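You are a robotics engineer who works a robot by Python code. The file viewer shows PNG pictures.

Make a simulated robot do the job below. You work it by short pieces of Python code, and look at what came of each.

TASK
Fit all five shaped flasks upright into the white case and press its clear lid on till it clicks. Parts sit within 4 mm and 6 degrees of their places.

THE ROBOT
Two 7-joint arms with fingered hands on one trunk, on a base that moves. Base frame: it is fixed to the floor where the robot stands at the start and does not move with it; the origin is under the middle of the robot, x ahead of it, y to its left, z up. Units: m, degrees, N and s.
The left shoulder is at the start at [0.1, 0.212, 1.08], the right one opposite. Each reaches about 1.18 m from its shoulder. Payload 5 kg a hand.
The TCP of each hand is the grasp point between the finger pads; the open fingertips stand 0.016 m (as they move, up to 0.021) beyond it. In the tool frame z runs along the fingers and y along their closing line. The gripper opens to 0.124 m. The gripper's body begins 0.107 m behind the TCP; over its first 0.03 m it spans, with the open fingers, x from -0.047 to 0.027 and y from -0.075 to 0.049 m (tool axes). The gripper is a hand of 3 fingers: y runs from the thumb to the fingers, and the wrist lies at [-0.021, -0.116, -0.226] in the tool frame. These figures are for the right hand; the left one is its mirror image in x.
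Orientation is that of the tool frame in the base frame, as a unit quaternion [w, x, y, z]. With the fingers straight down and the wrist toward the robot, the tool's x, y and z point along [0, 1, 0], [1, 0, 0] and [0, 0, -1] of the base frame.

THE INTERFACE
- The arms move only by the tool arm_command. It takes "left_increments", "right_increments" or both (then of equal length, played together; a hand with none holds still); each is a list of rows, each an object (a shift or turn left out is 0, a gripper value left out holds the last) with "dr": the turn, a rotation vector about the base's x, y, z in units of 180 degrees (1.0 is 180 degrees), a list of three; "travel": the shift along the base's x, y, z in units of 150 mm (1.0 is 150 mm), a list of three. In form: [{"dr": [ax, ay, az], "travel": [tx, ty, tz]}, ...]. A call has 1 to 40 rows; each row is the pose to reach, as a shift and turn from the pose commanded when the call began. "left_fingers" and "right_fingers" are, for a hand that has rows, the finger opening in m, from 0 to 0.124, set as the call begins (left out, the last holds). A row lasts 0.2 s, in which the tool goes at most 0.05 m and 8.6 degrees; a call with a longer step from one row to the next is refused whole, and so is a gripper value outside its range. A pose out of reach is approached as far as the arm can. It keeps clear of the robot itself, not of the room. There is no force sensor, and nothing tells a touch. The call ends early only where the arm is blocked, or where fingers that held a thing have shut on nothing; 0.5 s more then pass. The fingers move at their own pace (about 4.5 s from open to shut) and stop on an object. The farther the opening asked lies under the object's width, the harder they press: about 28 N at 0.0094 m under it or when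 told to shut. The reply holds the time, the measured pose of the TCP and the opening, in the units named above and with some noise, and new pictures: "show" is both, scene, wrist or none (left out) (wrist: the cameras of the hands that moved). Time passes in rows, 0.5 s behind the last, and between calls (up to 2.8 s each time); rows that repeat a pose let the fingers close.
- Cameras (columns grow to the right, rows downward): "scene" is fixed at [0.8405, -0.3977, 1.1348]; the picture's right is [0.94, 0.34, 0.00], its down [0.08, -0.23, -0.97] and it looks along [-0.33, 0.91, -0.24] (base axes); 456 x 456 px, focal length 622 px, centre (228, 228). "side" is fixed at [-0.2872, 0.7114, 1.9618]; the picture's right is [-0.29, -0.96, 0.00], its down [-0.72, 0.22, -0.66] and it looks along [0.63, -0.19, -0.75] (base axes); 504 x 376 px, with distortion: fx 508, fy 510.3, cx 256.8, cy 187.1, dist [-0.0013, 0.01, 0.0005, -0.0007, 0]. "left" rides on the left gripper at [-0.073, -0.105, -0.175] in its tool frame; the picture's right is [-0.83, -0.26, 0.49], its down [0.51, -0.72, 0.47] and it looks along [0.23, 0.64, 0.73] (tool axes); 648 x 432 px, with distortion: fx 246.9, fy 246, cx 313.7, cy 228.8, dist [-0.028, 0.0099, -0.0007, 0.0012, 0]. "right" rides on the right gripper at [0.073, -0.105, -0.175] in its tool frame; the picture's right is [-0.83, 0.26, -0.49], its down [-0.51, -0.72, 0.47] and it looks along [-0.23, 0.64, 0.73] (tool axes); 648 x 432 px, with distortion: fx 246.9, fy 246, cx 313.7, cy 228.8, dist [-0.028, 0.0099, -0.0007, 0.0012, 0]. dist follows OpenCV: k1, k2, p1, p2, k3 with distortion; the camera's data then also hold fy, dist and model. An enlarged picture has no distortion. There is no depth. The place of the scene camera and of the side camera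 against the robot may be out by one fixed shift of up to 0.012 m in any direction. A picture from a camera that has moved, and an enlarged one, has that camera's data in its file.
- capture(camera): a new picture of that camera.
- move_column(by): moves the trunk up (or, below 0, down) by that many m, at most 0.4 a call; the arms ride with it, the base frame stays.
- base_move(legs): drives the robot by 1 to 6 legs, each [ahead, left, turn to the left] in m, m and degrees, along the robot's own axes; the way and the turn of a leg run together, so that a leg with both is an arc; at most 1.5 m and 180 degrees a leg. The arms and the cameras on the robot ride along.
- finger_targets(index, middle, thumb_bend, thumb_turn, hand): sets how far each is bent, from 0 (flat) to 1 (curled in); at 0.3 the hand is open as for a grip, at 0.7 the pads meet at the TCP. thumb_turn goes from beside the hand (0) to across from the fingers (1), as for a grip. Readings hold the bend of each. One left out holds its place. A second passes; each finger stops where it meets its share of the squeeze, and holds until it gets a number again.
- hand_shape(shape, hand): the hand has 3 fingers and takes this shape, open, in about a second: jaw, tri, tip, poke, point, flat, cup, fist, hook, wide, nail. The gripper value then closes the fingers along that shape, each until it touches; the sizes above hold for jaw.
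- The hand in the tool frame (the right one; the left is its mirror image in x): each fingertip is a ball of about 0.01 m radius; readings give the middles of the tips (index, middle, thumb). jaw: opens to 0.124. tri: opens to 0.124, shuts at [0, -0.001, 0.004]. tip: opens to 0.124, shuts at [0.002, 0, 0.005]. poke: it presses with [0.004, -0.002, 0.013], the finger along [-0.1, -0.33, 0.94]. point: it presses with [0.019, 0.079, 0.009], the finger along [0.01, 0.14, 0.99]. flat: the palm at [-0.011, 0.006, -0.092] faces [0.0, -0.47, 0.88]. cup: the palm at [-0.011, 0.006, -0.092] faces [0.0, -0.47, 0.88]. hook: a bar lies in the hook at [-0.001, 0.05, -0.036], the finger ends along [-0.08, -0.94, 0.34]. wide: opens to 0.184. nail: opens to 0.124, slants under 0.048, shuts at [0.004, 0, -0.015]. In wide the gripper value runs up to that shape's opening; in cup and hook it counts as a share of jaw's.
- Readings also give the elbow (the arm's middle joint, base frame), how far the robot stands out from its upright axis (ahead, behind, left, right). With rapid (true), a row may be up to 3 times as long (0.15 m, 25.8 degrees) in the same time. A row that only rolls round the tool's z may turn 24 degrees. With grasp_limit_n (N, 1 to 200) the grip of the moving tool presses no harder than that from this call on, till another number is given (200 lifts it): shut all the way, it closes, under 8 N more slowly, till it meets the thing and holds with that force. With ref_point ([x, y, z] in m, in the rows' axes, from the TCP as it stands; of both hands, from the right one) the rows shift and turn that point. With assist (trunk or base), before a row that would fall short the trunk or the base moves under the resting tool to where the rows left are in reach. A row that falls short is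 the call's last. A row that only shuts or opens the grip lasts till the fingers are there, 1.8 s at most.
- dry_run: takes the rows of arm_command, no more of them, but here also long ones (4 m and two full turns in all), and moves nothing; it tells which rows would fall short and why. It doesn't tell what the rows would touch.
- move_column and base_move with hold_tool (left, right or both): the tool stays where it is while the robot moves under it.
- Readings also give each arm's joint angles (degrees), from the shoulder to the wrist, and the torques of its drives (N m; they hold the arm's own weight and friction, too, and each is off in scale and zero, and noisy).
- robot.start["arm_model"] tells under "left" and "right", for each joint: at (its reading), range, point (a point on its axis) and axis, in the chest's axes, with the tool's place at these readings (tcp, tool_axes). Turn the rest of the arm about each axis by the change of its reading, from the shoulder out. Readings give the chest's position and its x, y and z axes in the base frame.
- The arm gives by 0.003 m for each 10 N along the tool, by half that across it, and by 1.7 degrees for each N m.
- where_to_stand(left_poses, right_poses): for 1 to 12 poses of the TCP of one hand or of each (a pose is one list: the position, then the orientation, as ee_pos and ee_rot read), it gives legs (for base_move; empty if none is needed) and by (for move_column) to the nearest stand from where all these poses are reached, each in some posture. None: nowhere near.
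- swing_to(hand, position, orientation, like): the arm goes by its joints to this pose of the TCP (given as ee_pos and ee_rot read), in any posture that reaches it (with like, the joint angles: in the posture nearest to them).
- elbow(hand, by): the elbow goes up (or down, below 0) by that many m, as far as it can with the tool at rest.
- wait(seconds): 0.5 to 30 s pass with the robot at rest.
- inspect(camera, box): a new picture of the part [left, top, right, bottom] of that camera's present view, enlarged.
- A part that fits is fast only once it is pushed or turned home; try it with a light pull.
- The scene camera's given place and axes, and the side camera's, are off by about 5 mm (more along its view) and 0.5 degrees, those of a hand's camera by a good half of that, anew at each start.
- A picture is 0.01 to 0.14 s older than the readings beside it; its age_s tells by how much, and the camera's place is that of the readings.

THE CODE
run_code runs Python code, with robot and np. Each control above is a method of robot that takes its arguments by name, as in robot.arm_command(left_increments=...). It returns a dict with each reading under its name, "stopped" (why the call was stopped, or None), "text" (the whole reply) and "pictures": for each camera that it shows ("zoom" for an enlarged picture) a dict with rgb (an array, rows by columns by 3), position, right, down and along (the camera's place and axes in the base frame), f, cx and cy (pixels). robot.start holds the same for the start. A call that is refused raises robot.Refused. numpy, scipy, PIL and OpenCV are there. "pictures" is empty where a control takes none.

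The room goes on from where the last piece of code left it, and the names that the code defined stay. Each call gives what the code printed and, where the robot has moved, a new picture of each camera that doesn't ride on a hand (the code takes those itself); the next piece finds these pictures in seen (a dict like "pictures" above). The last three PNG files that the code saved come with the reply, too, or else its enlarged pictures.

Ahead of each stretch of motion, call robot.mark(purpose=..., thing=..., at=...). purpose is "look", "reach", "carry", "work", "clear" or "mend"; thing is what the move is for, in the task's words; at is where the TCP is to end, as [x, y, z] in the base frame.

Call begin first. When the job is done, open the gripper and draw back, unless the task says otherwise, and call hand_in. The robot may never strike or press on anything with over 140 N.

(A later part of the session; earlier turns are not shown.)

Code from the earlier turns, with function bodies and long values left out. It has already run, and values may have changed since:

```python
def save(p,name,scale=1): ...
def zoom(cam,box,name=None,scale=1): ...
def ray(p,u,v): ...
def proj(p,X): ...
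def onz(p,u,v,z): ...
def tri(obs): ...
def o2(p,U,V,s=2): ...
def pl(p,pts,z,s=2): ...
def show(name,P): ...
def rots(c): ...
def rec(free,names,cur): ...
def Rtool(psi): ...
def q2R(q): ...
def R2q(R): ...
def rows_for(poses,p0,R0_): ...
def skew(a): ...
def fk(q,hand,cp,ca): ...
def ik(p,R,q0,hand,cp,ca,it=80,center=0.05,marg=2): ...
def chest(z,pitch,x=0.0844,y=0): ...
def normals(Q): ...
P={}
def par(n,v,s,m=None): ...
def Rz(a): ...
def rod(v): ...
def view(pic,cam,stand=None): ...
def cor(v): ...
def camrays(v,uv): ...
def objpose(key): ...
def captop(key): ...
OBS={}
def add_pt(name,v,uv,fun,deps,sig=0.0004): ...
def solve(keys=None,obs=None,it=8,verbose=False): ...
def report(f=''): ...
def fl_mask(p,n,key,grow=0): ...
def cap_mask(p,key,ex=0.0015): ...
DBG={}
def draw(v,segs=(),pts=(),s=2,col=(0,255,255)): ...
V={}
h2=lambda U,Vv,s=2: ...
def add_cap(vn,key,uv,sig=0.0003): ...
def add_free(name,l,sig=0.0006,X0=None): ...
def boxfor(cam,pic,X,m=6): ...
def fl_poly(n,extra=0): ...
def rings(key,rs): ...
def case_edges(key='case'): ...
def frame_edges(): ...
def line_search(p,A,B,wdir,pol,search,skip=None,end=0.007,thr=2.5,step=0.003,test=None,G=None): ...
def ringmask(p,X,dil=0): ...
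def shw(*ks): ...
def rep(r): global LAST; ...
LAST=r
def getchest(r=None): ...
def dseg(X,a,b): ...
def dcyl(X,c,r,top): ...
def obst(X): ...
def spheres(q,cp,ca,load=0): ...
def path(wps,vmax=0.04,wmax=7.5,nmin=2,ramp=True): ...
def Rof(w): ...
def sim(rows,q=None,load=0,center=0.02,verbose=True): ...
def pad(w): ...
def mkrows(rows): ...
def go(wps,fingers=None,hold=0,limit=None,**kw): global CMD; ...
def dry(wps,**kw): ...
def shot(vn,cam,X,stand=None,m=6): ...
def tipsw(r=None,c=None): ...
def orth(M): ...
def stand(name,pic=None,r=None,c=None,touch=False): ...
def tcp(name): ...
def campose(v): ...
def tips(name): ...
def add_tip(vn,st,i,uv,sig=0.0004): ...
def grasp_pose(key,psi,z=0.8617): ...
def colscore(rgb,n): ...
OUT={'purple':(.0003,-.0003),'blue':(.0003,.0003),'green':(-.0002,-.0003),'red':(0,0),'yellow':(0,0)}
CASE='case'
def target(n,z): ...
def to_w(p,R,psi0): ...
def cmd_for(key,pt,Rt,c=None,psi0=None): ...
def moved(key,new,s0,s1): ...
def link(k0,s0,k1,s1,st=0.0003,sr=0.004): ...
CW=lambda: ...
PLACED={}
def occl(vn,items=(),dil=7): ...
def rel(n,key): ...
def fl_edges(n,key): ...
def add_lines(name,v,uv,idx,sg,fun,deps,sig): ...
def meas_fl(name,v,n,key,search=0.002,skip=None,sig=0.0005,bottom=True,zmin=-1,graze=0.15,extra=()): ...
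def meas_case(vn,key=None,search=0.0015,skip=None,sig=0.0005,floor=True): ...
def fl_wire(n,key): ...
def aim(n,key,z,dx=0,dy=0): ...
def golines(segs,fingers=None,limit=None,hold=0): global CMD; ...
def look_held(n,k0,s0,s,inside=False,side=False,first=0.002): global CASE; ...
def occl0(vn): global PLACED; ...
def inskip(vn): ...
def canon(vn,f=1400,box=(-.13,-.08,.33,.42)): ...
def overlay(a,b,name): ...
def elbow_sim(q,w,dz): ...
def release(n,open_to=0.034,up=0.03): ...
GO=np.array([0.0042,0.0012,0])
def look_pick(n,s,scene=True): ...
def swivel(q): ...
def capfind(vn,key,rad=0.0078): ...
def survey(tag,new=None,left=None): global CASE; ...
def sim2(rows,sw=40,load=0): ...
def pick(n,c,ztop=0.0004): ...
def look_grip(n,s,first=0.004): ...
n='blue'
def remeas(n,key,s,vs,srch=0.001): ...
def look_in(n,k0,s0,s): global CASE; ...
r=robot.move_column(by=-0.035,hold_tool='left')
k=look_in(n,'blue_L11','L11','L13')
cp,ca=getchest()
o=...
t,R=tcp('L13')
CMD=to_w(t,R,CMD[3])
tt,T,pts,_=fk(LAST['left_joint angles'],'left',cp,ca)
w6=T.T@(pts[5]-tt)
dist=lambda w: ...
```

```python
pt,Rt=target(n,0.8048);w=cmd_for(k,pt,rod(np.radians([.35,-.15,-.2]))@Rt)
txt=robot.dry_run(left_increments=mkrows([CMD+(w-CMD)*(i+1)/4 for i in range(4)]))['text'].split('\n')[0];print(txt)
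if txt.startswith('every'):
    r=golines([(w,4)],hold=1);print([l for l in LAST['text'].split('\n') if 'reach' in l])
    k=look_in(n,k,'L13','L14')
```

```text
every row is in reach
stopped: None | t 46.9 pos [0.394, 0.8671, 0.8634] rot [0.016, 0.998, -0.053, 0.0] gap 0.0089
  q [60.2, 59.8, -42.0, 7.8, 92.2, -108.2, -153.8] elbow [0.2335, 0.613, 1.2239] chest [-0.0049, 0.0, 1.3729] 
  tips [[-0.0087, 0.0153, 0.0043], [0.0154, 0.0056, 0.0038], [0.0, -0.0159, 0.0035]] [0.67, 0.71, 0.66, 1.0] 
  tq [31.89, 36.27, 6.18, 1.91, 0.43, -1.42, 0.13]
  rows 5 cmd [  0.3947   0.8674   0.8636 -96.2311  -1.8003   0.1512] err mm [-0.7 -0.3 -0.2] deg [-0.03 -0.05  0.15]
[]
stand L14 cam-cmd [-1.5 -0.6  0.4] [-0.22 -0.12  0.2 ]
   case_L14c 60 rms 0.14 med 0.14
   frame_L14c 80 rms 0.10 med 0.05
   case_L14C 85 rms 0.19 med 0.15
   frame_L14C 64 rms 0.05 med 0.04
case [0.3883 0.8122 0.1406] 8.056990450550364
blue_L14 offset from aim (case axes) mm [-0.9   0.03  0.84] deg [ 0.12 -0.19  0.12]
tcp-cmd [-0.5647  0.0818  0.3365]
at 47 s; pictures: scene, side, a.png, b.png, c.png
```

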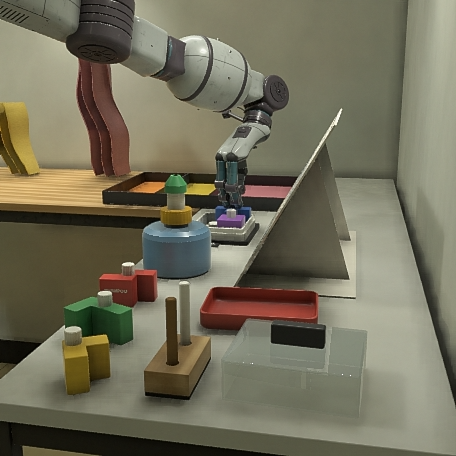

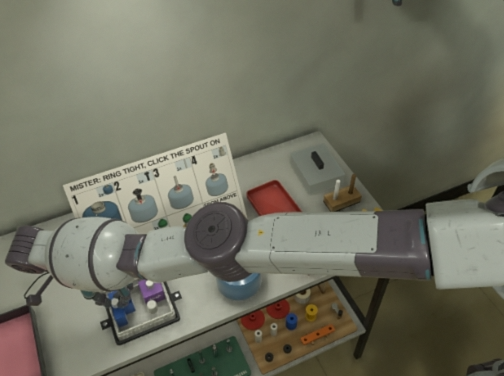

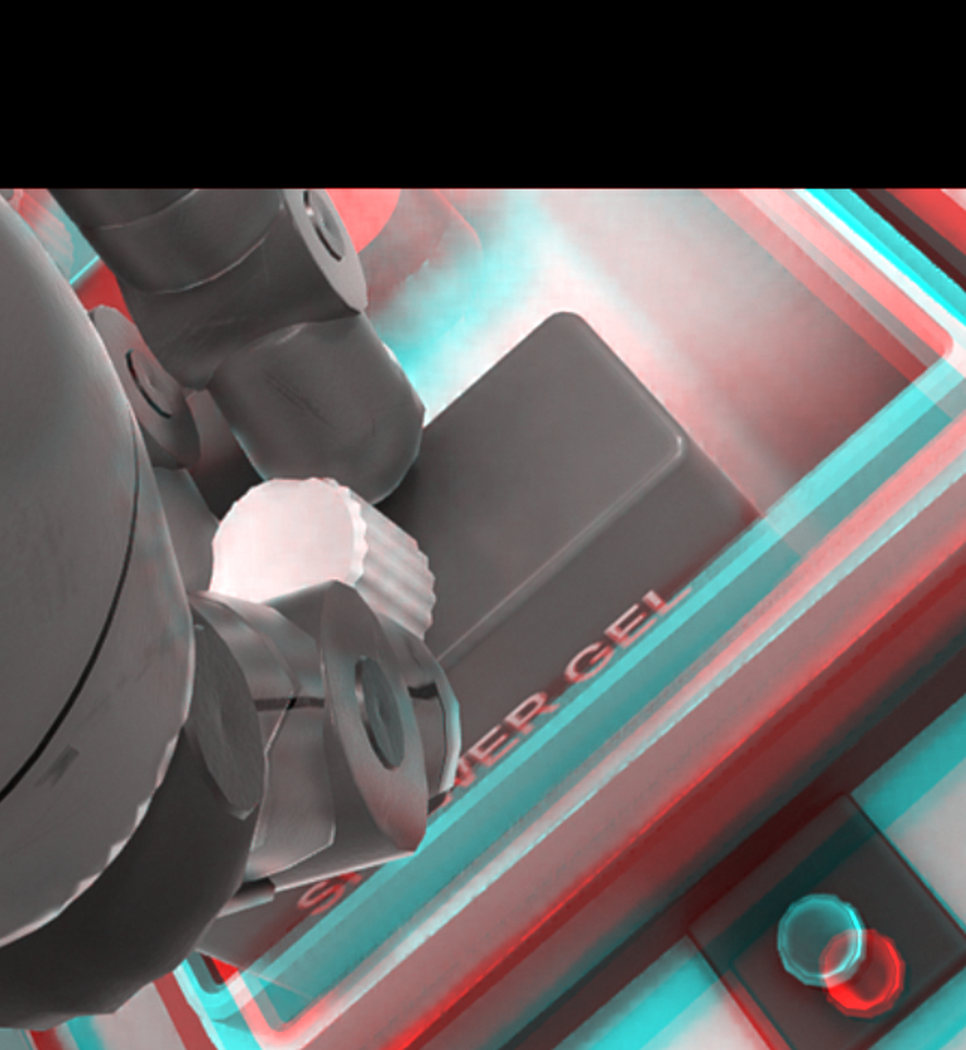

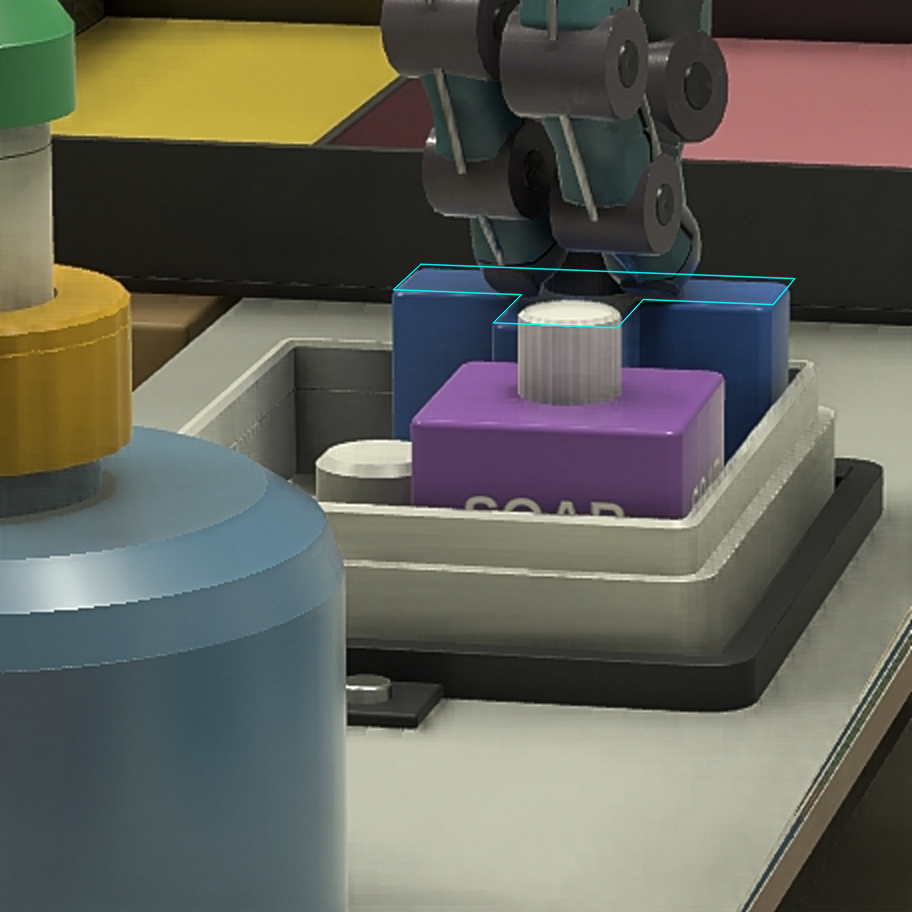

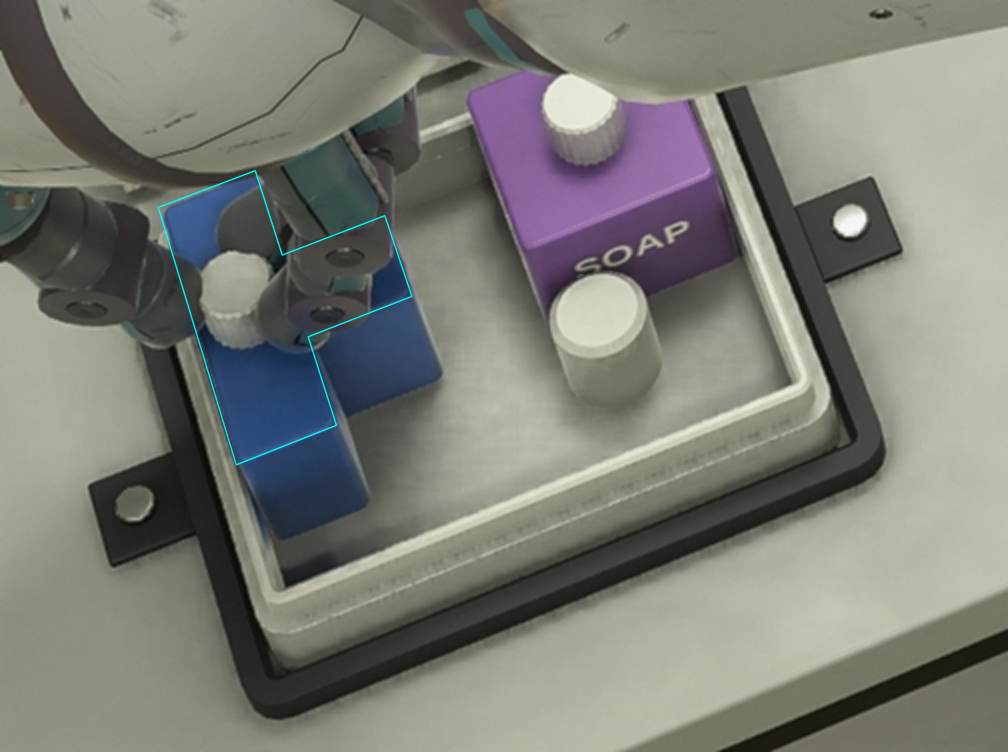

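```python
pt,Rt=target(n,0.8046);w=cmd_for(k,pt,rod(np.radians([.35,-.3,0]))@Rt);print(w-CMD)
r=golines([(w,1)])
r=release('blue');print([l for l in LAST['text'].split('\n') if 'reach' in l])
BIAS=np.array([-0.0006,-0.0002,0.0003,0,0,0])
def side_vis(q,X):
    S,lab=spheres(q,*getchest());o=campose(V['s0'])[0];d=dseg(S[2:,:3],X,o)-S[2:,3];return round(d.min(),3),lab[2+d.argmin()]
for n_,turn,pss in(('green',114,(-90,-70,-50,-30)),('red',85,(-90,-70,-50,-30,-10)),('yellow',150,(-110,-90,-70,-50))):
  pb=target(n_,0.866)[0]
  for ps in pss:
    g=grasp_pose(n_,ps);print('---',n_,ps)
    w1=[CMD+[0,0,.05,0,0,0],[0.43,0.72,1.03,-85,0,0],[0.47,0.52,1.04,(ps-85)/2,0,0],g+[0,0,.1,0,0,0],g]
    q=sim(path([CMD]+w1));sim2([g],40)
    p2=ps+turn
    w2=[g+[0,0,.1,0,0,0],[0.50,0.50,1.06,ps+turn*.35,0,0],[0.44,0.72,1.05,ps+turn*.75,0,0],[pb[0],pb[1],.96,p2,0,0],[pb[0],pb[1],.864,p2,0,0]]
    q=sim(path([g]+w2),q,load=.045);print('side sees',side_vis(q,pb))
    dry(w1+w2)
```

```text
0), 'mister': (0.059, 'hand1', 10), 'rods': (0.105, 'hand3', 22), 'wall': (0.265, 'w6a', 0)} q [ 48.  72. -68. 117.  97. -49. -61.] elbow [0.14 0.66 1.24]
swivel 40 {'card': (0.166, 'w6b', 0), 'mister': (0.059, 'f55', 0), 'rods': (0.105, 'hand3', 0), 'wall': (0.337, 'w6b', 0)}
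26 rows; margin 20 err 0.0000 {'card': (0.084, 'load', 12), 'mister': (0.043, 'load', 12), 'rods': (0.094, 'load', 2), 'wall': (0.268, 'hand3', 13)} q [  63.  104. -101.  100.   35.  -13.   70.] elbow [-0.06  0.68  1.41]
side sees (np.float64(-0.063), 'f55')
every row is in reach
--- green -70
24 rows; margin 9 err 0.0000 {'card': (0.096, 'hand1', 0), 'mister': (0.061, 'hand1', 10), 'rods': (0.088, 'hand3', 22), 'wall': (0.265, 'w6a', 0)} q [ 47.  76. -71. 122.  83. -36. -34.] elbow [0.12 0.67 1.26]
swivel 40 {'card': (0.199, 'w6b', 0), 'mister': (0.077, 'f55', 0), 'rods': (0.088, 'hand3', 0), 'wall': (0.377, 'w6b', 0)}
26 rows; margin 15 err 0.0000 {'card': (0.084, 'load', 12), 'mister': (0.043, 'load', 12), 'rods': (0.088, 'hand3', 0), 'wall': (0.26, 'hand3', 12)} q [ 61. 103. -98. 104.  26. -29.  96.] elbow [-0.05  0.69  1.41]
side sees (np.float64(-0.049), 'f33')
every row is in reach
--- green -50
24 rows; margin 9 err 0.0000 {'card': (0.096, 'hand1', 0), 'mister': (0.063, 'hand1', 10), 'rods': (0.074, 'hand3', 22), 'wall': (0.265, 'w6a', 0)} q [ 44.  78. -71. 127.  55. -32.   6.] elbow [0.1  0.67 1.26]
swivel 40 {'card': (0.228, 'hand0', 0), 'mister': (0.128, 'w6b', 0), 'rods': (0.074, 'hand3', 0), 'wall': (0.387, 'hand3', 0)}
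26 rows; margin 9 err 0.0000 {'card': (0.084, 'load', 12), 'mister': (0.043, 'load', 12), 'rods': (0.074, 'hand3', 0), 'wall': (0.257, 'hand3', 12)} q [ 55. 101. -91. 106.  31. -45. 111.] elbow [-0.03  0.69  1.41]
side sees (np.float64(-0.037), 'f33')
every row is in reach
--- green -30
24 rows; margin 5 err 0.0000 {'card': (0.096, 'hand1', 0), 'mister': (0.065, 'hand0', 11), 'rods': (0.065, 'hand3', 22), 'wall': (0.265, 'w6a', 0)} q [ 40.  77. -70. 131.  28. -40.  44.] elbow [0.1  0.67 1.25]
swivel 40 {'card': (0.228, 'hand1', 0), 'mister': (0.143, 'f55', 0), 'rods': (0.065, 'hand3', 0), 'wall': (0.374, 'hand3', 0)}
26 rows; margin 4 err 0.0000 {'card': (0.084, 'load', 12), 'mister': (0.043, 'load', 12), 'rods': (0.065, 'hand3', 0), 'wall': (0.258, 'hand3', 11)} q [ 48.  98. -82. 106.  39. -59. 122.] elbow [0.   0.69 1.4 ]
side sees (np.float64(-0.021), 'f33')
every row is in reach
--- red -90
21 rows; margin 9 err 0.0000 {'card': (0.097, 'hand1', 0), 'mister': (0.052, 'w6b', 20), 'rods': (0.177, 'hand3', 20), 'wall': (0.265, 'w6a', 0)} q [ 45.  84. -69. 113. 113. -48. -82.] elbow [0.07 0.68 1.31]
swivel 40 {'card': (0.152, 'hand0', 0), 'mister': (0.053, 'w6b', 0), 'rods': (0.177, 'hand3', 0), 'wall': (0.357, 'w6b', 0)}
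23 rows; margin 21 err 0.0000 {'card': (0.076, 'load', 22), 'mister': (0.04, 'load', 10), 'rods': (0.177, 'hand3', 0), 'wall': (0.279, 'hand3', 10)} q [  98.  103. -126.   81.  140.  -26.  -64.] elbow [-0.06  0.68  1.35]
side sees (np.float64(-0.048), 'f55')
every row is in reach
--- red -70
21 rows; margin 9 err 0.0000 {'card': (0.097, 'hand1', 0), 'mister': (0.052, 'hand7', 20), 'rods': (0.165, 'hand3', 20), 'wall': (0.265, 'w6a', 0)} q [ 45.  88. -73. 118. 108. -33. -63.] elbow [0.05 0.69 1.33]
swivel 40 {'card': (0.16, 'hand1', 0), 'mister': (0.052, 'hand7', 0), 'rods': (0.165, 'hand3', 0), 'wall': (0.4, 'w6b', 0)}
23 rows; margin 19 err 0.0000 {'card': (0.076, 'load', 22), 'mister': (0.04, 'load', 10), 'rods': (0.165, 'hand3', 0), 'wall': (0.268, 'hand3', 10)} q [  66.  102. -103.   88.  121.   -8.  -23.] elbow [-0.04  0.69  1.4 ]
side sees (np.float64(-0.068), 'f55')
every row is in reach
--- red -50
21 rows; margin 9 err 0.0000 {'card': (0.097, 'hand1', 0), 'mister': (0.062, 'hand1', 9), 'rods': (0.159, 'hand3', 19), 'wall': (0.265, 'w6a', 0)} q [ 42.  90. -74. 123.  83. -20. -25.] elbow [0.04 0.69 1.35]
swivel 40 {'card': (0.152, 'hand1', 0), 'mister': (0.062, 'hand7', 0), 'rods': (0.159, 'hand3', 0), 'wall': (0.402, 'hand3', 0)}
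23 rows; margin 14 err 0.0000 {'card': (0.076, 'load', 22), 'mister': (0.04, 'load', 10), 'rods': (0.159, 'hand3', 0), 'wall': (0.26, 'hand3', 9)} q [ 61. 102. -98.  94.  39. -16.  76.] elbow [-0.04  0.69  1.41]
side sees (np.float64(-0.054), 'f55')
every row is in reach
--- red -30
21 rows; margin 9 err 0.0000 {'card': (0.097, 'hand1', 0), 'mister': (0.063, 'hand1', 9), 'rods': (0.161, 'hand3', 19), 'wall': (0.265, 'w6a', 0)} q [ 44.  91. -79. 127.  34. -22.  37.] elbow [0.04 0.69 1.35]
swivel 40 {'card': (0.144, 'hand1', 0), 'mister': (0.08, 'hand7', 0), 'rods': (0.161, 'hand3', 0), 'wall': (0.39, 'hand3', 0)}
23 rows; margin 9 err 0.0000 {'card': (0.076, 'load', 22), 'mister': (0.04, 'load', 10), 'rods': (0.161, 'hand3', 0), 'wall': (0.258, 'hand3', 9)} q [ 54. 101. -91.  98.  34. -32.  99.] elbow [-0.03  0.69  1.41]
side sees (np.float64(-0.038), 'f33')
every row is in reach
--- red -10
22 rows; margin 5 err 0.0000 {'card': (0.097, 'hand1', 0), 'mister': (0.063, 'hand0', 11), 'rods': (0.17, 'hand3', 21), 'wall': (0.265, 'w6a', 0)} q [ 46.  90. -82. 132.  12. -36.  73.] elbow [0.04 0.69 1.34]
swivel 40 {'card': (0.137, 'hand1', 0), 'mister': (0.094, 'hand6', 0), 'rods': (0.17, 'hand3', 0), 'wall': (0.382, 'hand3', 0)}
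23 rows; margin 4 err 0.0000 {'card': (0.076, 'load', 22), 'mister': (0.04, 'load', 10), 'rods': (0.17, 'hand3', 0), 'wall': (0.261, 'hand3', 8)} q [ 51.  99. -85.  98.  39. -48. 112.] elbow [-0.01  0.69  1.4 ]
side sees (np.float64(-0.022), 'f33')
every row is in reach
--- yellow -110
26 rows; margin 9 err 0.0000 {'card': (0.097, 'hand1', 0), 'mister': (0.059, 'hand1', 9), 'rods': (0.074, 'hand5', 25), 'wall': (0.252, 'w6b', 11)} q [ 53.  55. -68. 112.  94. -65. -66.] elbow [0.23 0.59 1.16]
swivel 40 {'card': (0.2, 'f55', 0), 'mister': (0.098, 'f33', 0), 'rods': (0.074, 'hand5', 0), 'wall': (0.286, 'w6b', 0)}
31 rows; margin 24 err 0.0000 {'card': (0.015, 'load', 30), 'mister': (0.04, 'load', 15), 'rods': (0.066, 'load', 2), 'wall': (0.274, 'hand3', 15)} q [ 38.  97. -72.  93.  39. -24.  83.] elbow [0.01 0.69 1.4 ]
side sees (np.float64(-0.053), 'f33')
every row is in reach
--- yellow -90
26 rows; margin 9 err 0.0000 {'card': (0.097, 'hand1', 0), 'mister': (0.06, 'hand1', 9), 'rods': (0.09, 'hand5', 25), 'wall': (0.265, 'w6a', 0)} q [ 51.  59. -69. 117.  85. -52. -45.] elbow [0.21 0.61 1.17]
swivel 40 {'card': (0.22, 'f55', 0), 'mister': (0.1, 'f33', 0), 'rods': (0.09, 'hand5', 0), 'wall': (0.323, 'w6b', 0)}
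31 rows; margin 19 err 0.0000 {'card': (0.015, 'load', 30), 'mister': (0.04, 'load', 15), 'rods': (0.067, 'load', 2), 'wall': (0.264, 'hand3', 14)} q [ 48.  95. -79.  95.  39. -41.  98.] elbow [0.02 0.69 1.38]
side sees (np.float64(-0.036), 'f33')
every row is in reach
--- yellow -70
26 rows; margin 9 err 0.0000 {'card': (0.097, 'hand1', 0), 'mister': (0.062, 'hand1', 9), 'rods': (0.084, 'hand1', 25), 'wall': (0.265, 'w6a', 0)} q [ 49.  62. -70. 122.  67. -44. -16.] elbow [0.19 0.62 1.18]
swivel 40 {'card': (0.245, 'w6b', 0), 'mister': (0.118, 'f33', 0), 'rods': (0.084, 'hand1', 0), 'wall': (0.363, 'w6b', 0)}
31 rows; margin 13 err 0.0000 {'card': (0.015, 'load', 30), 'mister': (0.04, 'load', 15), 'rods': (0.067, 'load', 0), 'wall': (0.258, 'hand3', 14)} q [ 52.  92. -79.  94.  43. -57. 110.] elbow [0.03 0.69 1.36]
side sees (np.float64(-0.02), 'f33')
every row is in reach
--- yellow -50
26 rows; margin 9 err 0.0000 {'card': (0.097, 'hand1', 0), 'mister': (0.063, 'hand1', 9), 'rods': (0.07, 'hand3', 24), 'wall': (0.265, 'w6a', 0)} q [ 46.  63. -69. 127.  44. -46.  18.] elbow [0.17 0.62 1.17]
swivel 40 {'card': (0.258, 'f33', 0), 'mister': (0.206, 'f55', 0), 'rods': (0.07, 'hand3', 0), 'wall': (0.356, 'f33', 0)}
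31 rows; margin 8 err 0.0000 {'card': (0.015, 'load', 30), 'mister': (0.04, 'load', 15), 'rods': (0.067, 'load', 2), 'wall': (0.257, 'hand9', 26)} q [ 48.  88. -72.  91.  49. -71. 121.] elbow [0.06 0.69 1.33]
side sees (np.float64(-0.005), 'f33')
every row is in reach
at 50 s; pictures: scene, side
```

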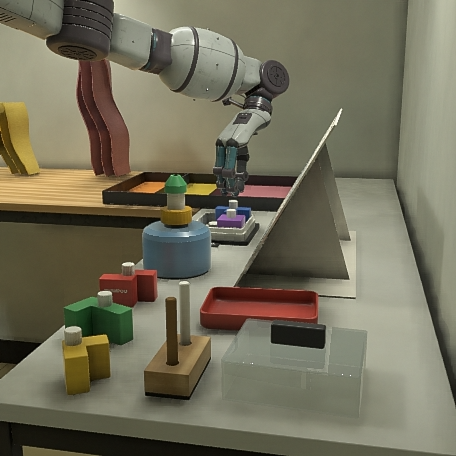

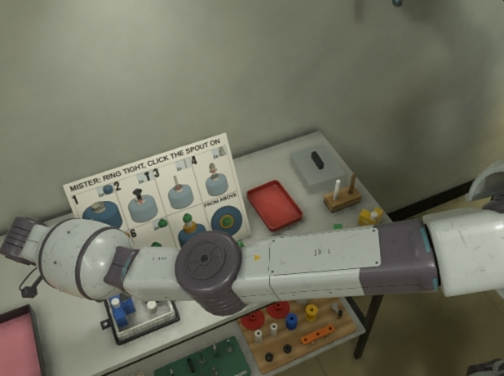

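```python
rep(LAST);print(CMD)
n='green';g=grasp_pose(n,-50,0.8608)-BIAS
w1=[CMD+[0,-.004,.05,0,0,0],[0.43,0.72,1.03,-82,0,0],[0.47,0.52,1.04,-65,0,0],g+[0.005,0.02,.11,0,0,0],g+[0,0,.035,0,0,0]]
rows=path([CMD]+w1);sim(rows);sim2(rows[3:],40)
robot.mark(purpose='reach',thing='green flask',at=g[:3].round(3).tolist())
r=go(w1,hold=2)
c=look_pick(n,'L15')
```

```text
stopped: None | t 50.3 pos [0.3946, 0.8673, 0.8943] rot [0.013, 0.998, -0.053, 0.002] gap 0.036
  q [50.2, 66.6, -36.8, 25.0, 99.5, -108.2, -143.9] elbow [0.1739, 0.6416, 1.2255] chest [-0.0041, -0.0001, 1.3717] 
  tips [[-0.0085, 0.0266, 0.0054], [0.0154, 0.0269, 0.0055], [0.0005, -0.028, 0.0031]] [0.59, 0.59, 0.58, 1.0] 
  tq [28.16, 43.99, 11.34, 0.76, 0.64, -1.34, 0.08]
[  0.3955   0.8673   0.8931 -96.3574  -1.5982   0.0303]
22 rows; margin 9 err 0.0000 {'card': (0.097, 'hand1', 0), 'mister': (0.063, 'hand1', 9), 'rods': (0.076, 'hand3', 21), 'wall': (0.265, 'w6a', 0)} q [ 43.  79. -67. 130.  58. -35.   5.] elbow [0.09 0.68 1.28]
swivel 40 {'card': (0.129, 'hand1', 7), 'mister': (0.063, 'hand1', 6), 'rods': (0.076, 'hand3', 18), 'wall': (0.276, 'w6a', 0)}
stopped: None | t 55.2 pos [0.4262, 0.262, 0.8957] rot [0.001, 0.939, 0.343, 0.0] gap 0.036
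  q [6.6, 68.9, -23.3, 129.6, 60.9, -47.7, -6.4] elbow [0.0396, 0.6557, 1.1819] chest [-0.0058, -0.0003, 1.3711] 
  tips [[-0.0085, 0.0266, 0.0054], [0.0154, 0.0269, 0.0055], [0.0005, -0.028, 0.0031]] [0.59, 0.59, 0.58, 1.0] 
  tq [18.1, 32.14, 19.69, 5.43, 0.29, 1.59, 0.15]
  rows 24 cmd [  0.4271   0.2621   0.8955 -50.       0.       0.    ] err mm [-0.9 -0.1  0.2] deg [-0.11 -0.04  0.13]
stand L15 cam-cmd [-1.3 -2.   0.5] [-0.16 -0.05  0.4 ]
   e_green_L15p 87 rms 0.11 med 0.08
cap top in tool [0.0042 0.0013 0.0361] tcp-cmd [-0.7268 -0.1254  0.3152]
at 55 s; pictures: scene, side, a.png, b.png
```

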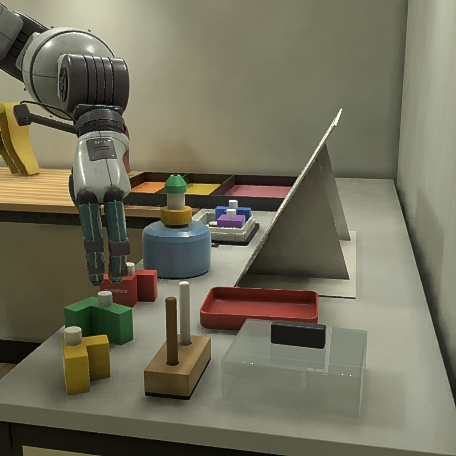

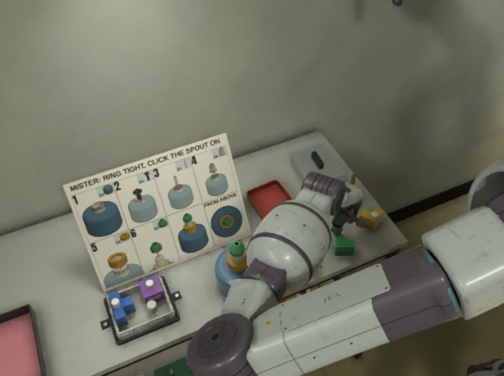

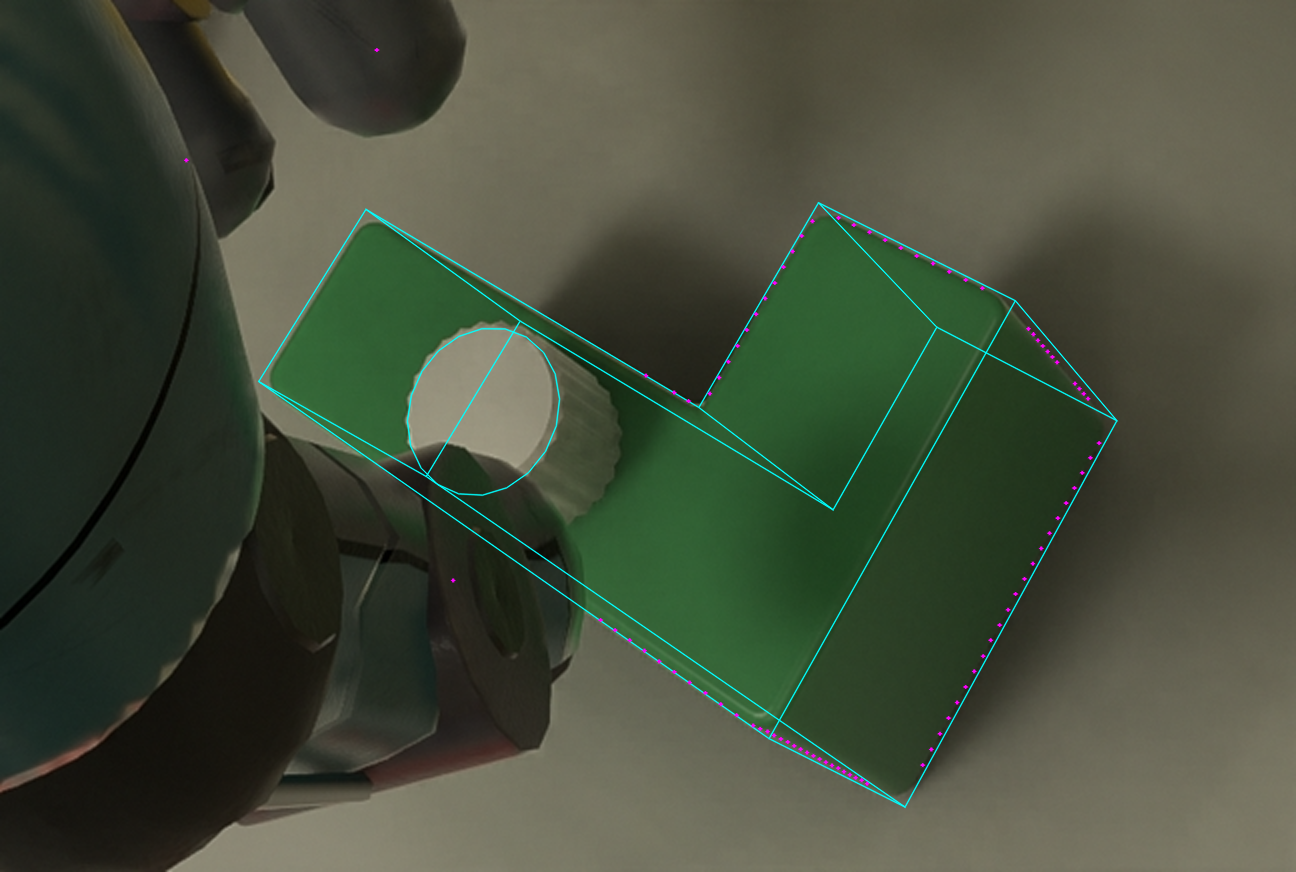

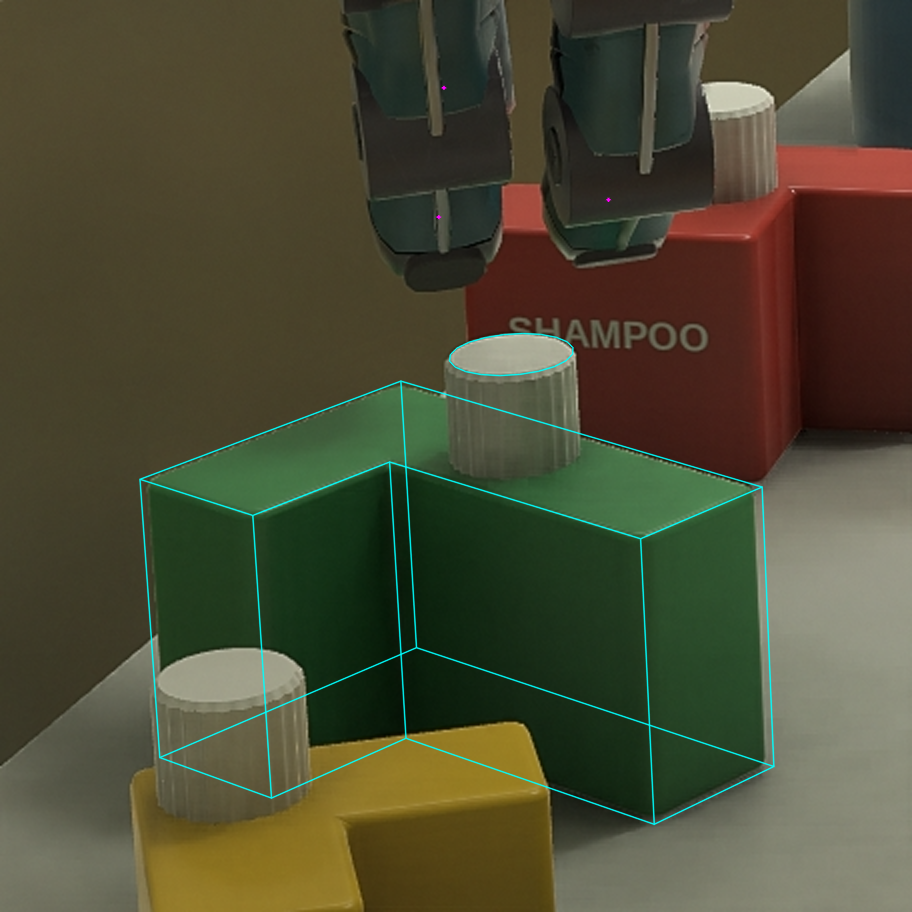

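```python
survey('B','blue')
```

```text
e_purple_BS 28 rms 0.18 med 0.13
   e_blue_BS 41 rms 0.13 med 0.08
   case_BS 102 rms 0.13 med 0.10
   frame_BS 108 rms 0.14 med 0.08
   case_BC 146 rms 0.10 med 0.08
   frame_BC 62 rms 0.05 med 0.03
   cap_purple_B_in_BS 2 rms 0.24 med 0.21
   cap_blue_B_in_BS 2 rms 0.98 med 0.93
   cap_purple_B_in_BC 2 rms 0.14 med 0.13
   cap_blue_B_in_BC 2 rms 0.55 med 0.48
case [0.3884 0.8125 0.1408] 8.065299766394794
purple_B_in offset from aim (case axes) mm [ 0.16  0.21 -0.19] deg [0.  0.  1.2]
blue_B_in offset from aim (case axes) mm [-1.57 -0.24 -0.19] deg [ 0.    0.   -0.69]
at 55 s; pictures: a.png, b.png
```

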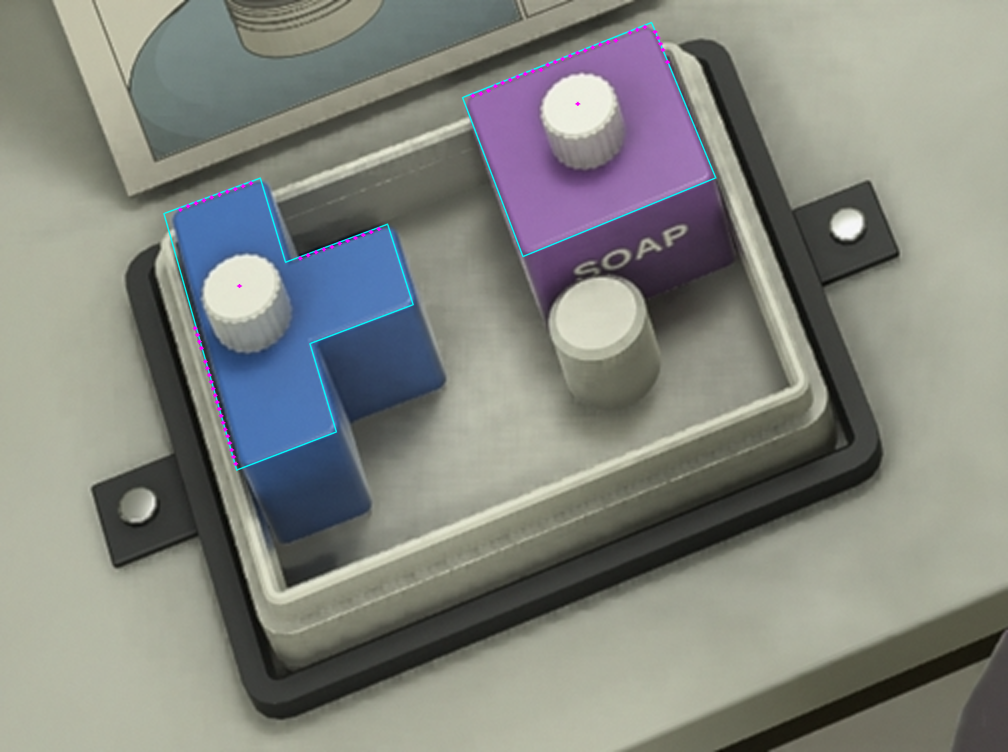

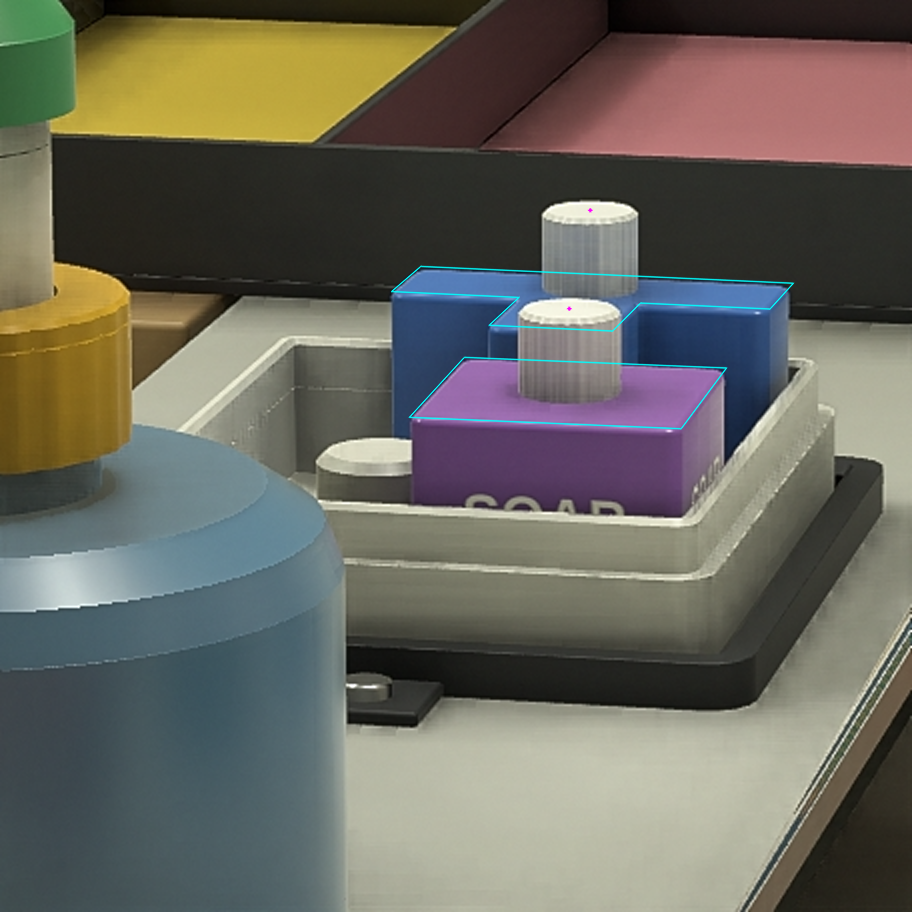

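```python
for o in [o for o in OBS if o.startswith('cap_') and o.endswith(('AS','BS'))]: OBS.pop(o)
sd=solve([CASE]+list(PLACED.values()))
for n_,k_ in PLACED.items(): rel(n_,k_)
def pick(n,c,ztop=0.001,f=0.003):
    g=CMD.copy();g[:3]+=Rof(CMD)@(c-[GO[0],GO[1],ztop]);mid=g+[0,0,.007,0,0,0]
    robot.mark(purpose='reach',thing=n+' flask',at=g[:3].round(3).tolist())
    golines([(mid,2),(g,2)])
    return golines([(g,1)],fingers=f,limit=20)
GO=np.array([0.0038,0.0012,0])
r=pick(n,c)
k=look_grip(n,'L16')
```

```text
purple_B_in offset from aim (case axes) mm [ 0.11  0.17 -0.19] deg [0.   0.   1.25]
blue_B_in offset from aim (case axes) mm [-1.72 -0.04 -0.19] deg [ 0.   0.  -0.3]
stopped: None | t 56.3 pos [0.4269, 0.2621, 0.8608] rot [0.001, 0.939, 0.343, -0.001] gap 0.036
  q [6.0, 66.5, -25.4, 126.7, 58.9, -46.1, -8.6] elbow [0.0343, 0.6436, 1.1623] chest [-0.0058, -0.0003, 1.3711] 
  tips [[-0.0085, 0.0266, 0.0054], [0.0154, 0.0269, 0.0055], [0.0005, -0.028, 0.0031]] [0.59, 0.59, 0.58, 1.0] 
  tq [17.97, 32.7, 19.4, 6.06, 0.3, 1.58, 0.09]
  rows 4 cmd [  0.4274   0.2623   0.8604 -50.       0.       0.    ] err mm [-0.5 -0.2  0.4] deg [-0.15  0.07  0.13]
stopped: None | t 58.4 pos [0.4269, 0.2621, 0.8607] rot [0.001, 0.939, 0.343, 0.001] gap 0.0084
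  q [5.9, 66.5, -25.4, 126.7, 58.8, -46.0, -8.6] elbow [0.0343, 0.6436, 1.1623] chest [-0.0058, -0.0004, 1.3711] 
  tips [[-0.0095, 0.0123, 0.0039], [0.0157, 0.0111, 0.0048], [-0.0008, -0.017, 0.0032]] [0.69, 0.69, 0.66, 1.0] 
  tq [17.35, 32.08, 18.65, 5.53, 0.38, 1.37, 0.1]
  rows 1 cmd [  0.4274   0.2623   0.8604 -50.       0.       0.    ] err mm [-0.5 -0.2  0.3] deg [-0.07 -0.15  0.13]
stand L16 cam-cmd [-0.3  0.1 -0.3] [-0.26 -0.09  0.28]
[87, 72] [0.4295 0.2645 0.7997] [ -0.1622  -0.1544 -11.7588] sd [0.3049 0.4404 0.214  0.3065 0.1787 0.306 ]
   e_green_L16f 87 rms 0.13 med 0.09
   e_green_L16C 72 rms 0.10 med 0.05
cap in tool [ 0.0036 -0.0001  0.0012]
at 58 s; pictures: scene, side, a.png, b.png
```

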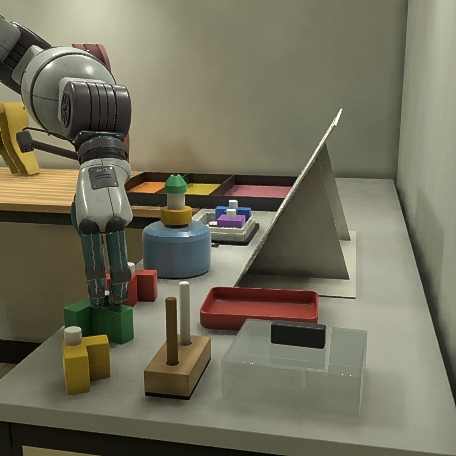

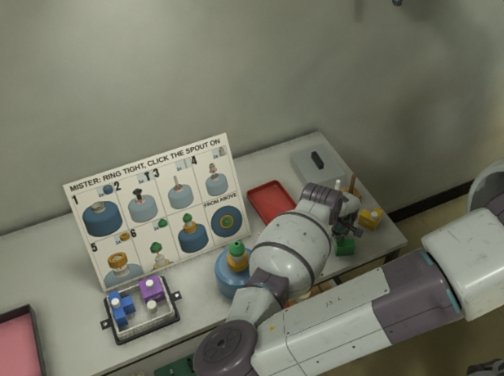

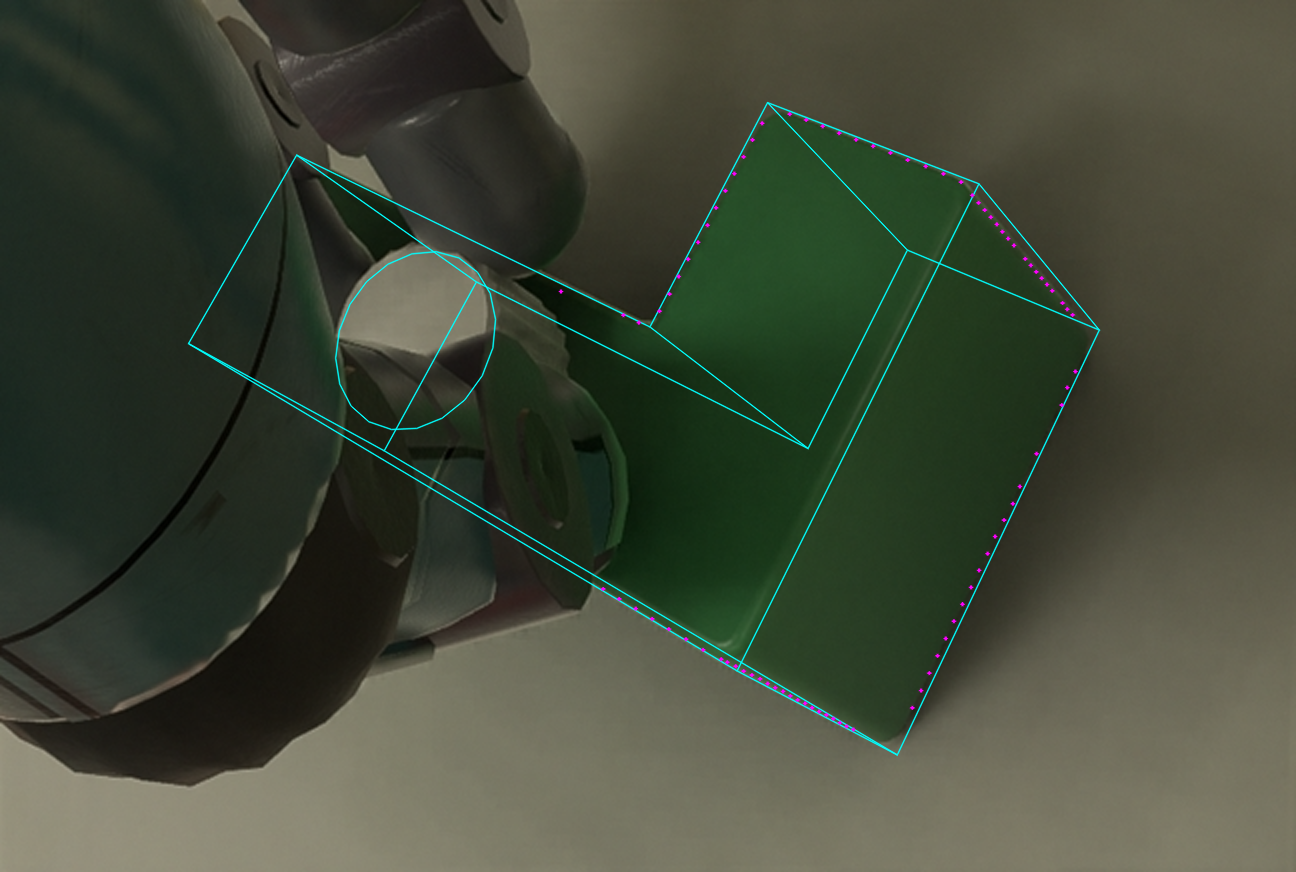

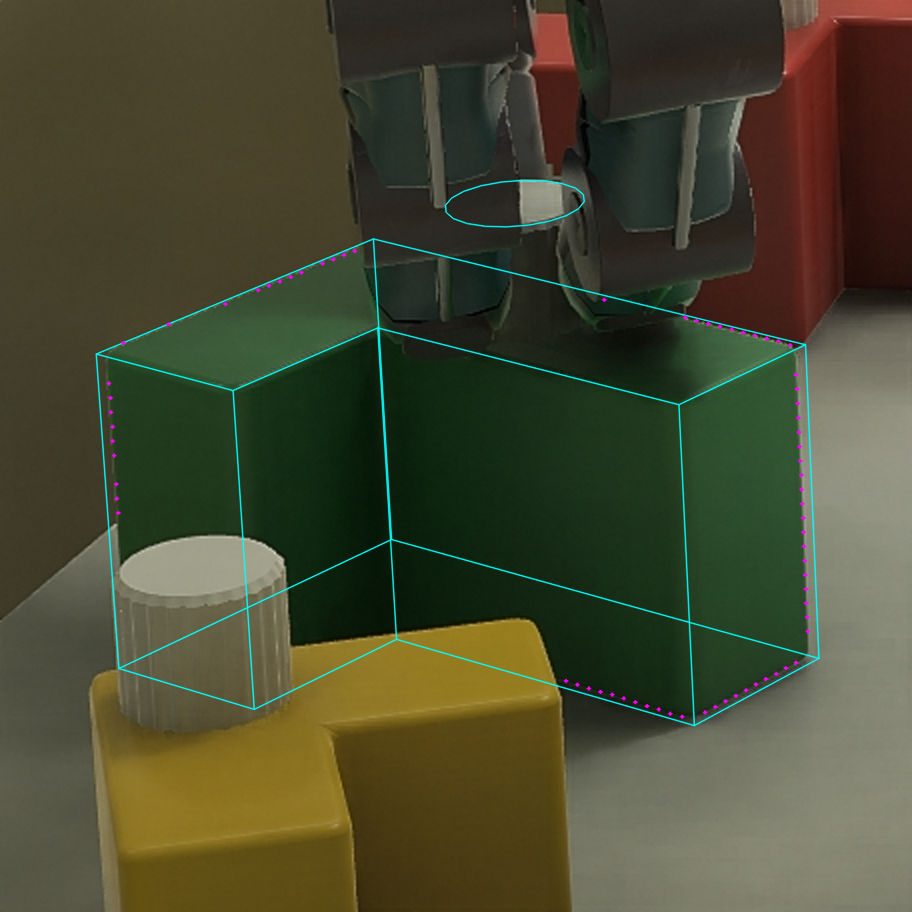

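```python
OUT['green']=(-.0002,-.0005)
h=cmd_for(k,*target(n,0.853),psi0=60);print(h)
wp=[CMD+[0,0,.035,0,0,0],CMD+[.012,.03,.12,5,0,0],[0.50,0.50,1.06,-15,0,0],[0.43,0.72,1.05,30,h[4],h[5]],h+[0,0,.045,0,0,0],h]
def check(wp,load=0.045,end=None):
    rows=path([CMD]+[pad(w) for w in wp]);sim(rows,load=load);sim2(rows,45,load)
    if end is not None: rows=np.r_[rows,[end]]
    txt=robot.dry_run(left_increments=mkrows(rows))['text'].split('\n')[0];print(txt);return txt.startswith('every')
ok=check(wp,end=h-[0,0,.05,0,0,0])
```

```text
[ 0.3566  0.779   0.9138 59.8241 -0.2002  0.1003]
24 rows; margin 11 err 0.0000 {'card': (0.085, 'load', 11), 'mister': (0.042, 'load', 12), 'rods': (0.073, 'hand3', 0), 'wall': (0.258, 'hand3', 11)} q [ 41. 106. -76. 109.  35. -41. 107.] elbow [-0.03  0.68  1.46]
swivel 45 {'card': (0.085, 'load', 11), 'mister': (0.042, 'load', 12), 'rods': (0.073, 'hand3', 0), 'wall': (0.258, 'hand3', 11)}
every row is in reach
at 58 s; pictures: scene, side
```

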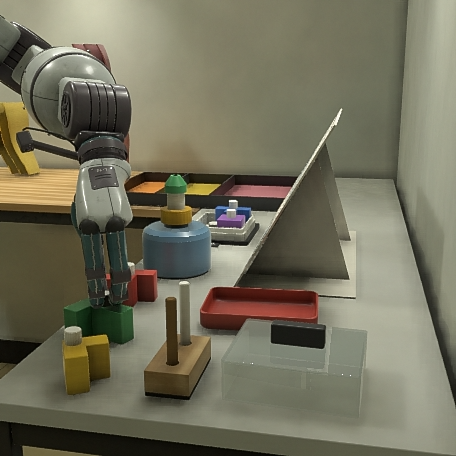

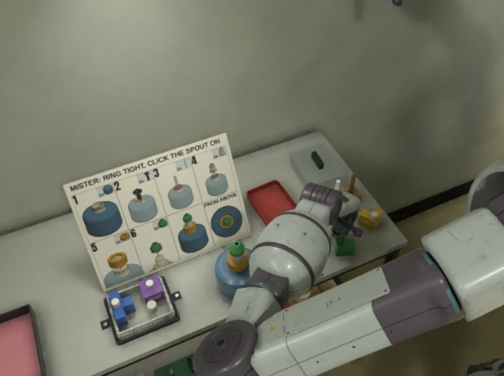

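```python
robot.mark(purpose='carry',thing='green flask',at=[round(h[0],3),round(h[1],3),0.865])
r=go(wp,hold=2)
k=look_held(n,k,'L16','L17',side=True,first=0.003)
save(draw(V['L17S'],[fl_wire(n,k)],[DBG['e_green_L17S']]),'d.png')
save(draw(V['L17f'],[fl_wire(n,k)],[DBG['e_green_L17f']]),'a.png')
save(draw(V['L17C'],[fl_wire(n,k)],[DBG['e_green_L17C']]),'b.png')
```

```text
stopped: None | t 64.1 pos [0.3562, 0.779, 0.9141] rot [-0.002, 0.261, 0.965, 0.0] gap 0.009
  q [40.2, 106.1, -75.8, 109.2, 34.3, -41.4, 107.5] elbow [-0.0273, 0.682, 1.4572] chest [-0.0031, 0.0007, 1.3719] 
  tips [[-0.0095, 0.0123, 0.0039], [0.0148, 0.0123, 0.0049], [-0.0011, -0.0158, 0.003]] [0.69, 0.69, 0.66, 1.0] 
  tq [10.75, 43.81, 19.49, -1.75, -0.96, -0.14, 0.07]
  rows 26 cmd [ 0.3566  0.779   0.9138 59.8241 -0.2002  0.1003] err mm [-0.4 -0.   0.3] deg [ 0.26  0.12 -0.09]
stand L17 cam-cmd [-0.3 -0.1  0.1] [0.29 0.02 0.12]
[76, 67, 36, (80, 86)] sd [0.1583 0.12   0.1628 0.2368 0.2565 0.1595]
   e_green_L17f 76 rms 0.24 med 0.15
   e_green_L17C 67 rms 0.34 med 0.13
   e_green_L17S 36 rms 0.25 med 0.22
   case_L17c 80 rms 0.30 med 0.28
   frame_L17c 86 rms 0.30 med 0.29
case [0.3884 0.8125 0.1408] 8.065299765772595
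green_L17 offset from aim (case axes) mm [ 0.19  0.46 48.92] deg [ 0.57  0.78 -1.63]
cap in tool [ 0.0027 -0.0001  0.0005] tcp-cmd [-0.3926  0.0434 -0.1985]
at 64 s; pictures: scene, side, d.png, a.png, b.png
```

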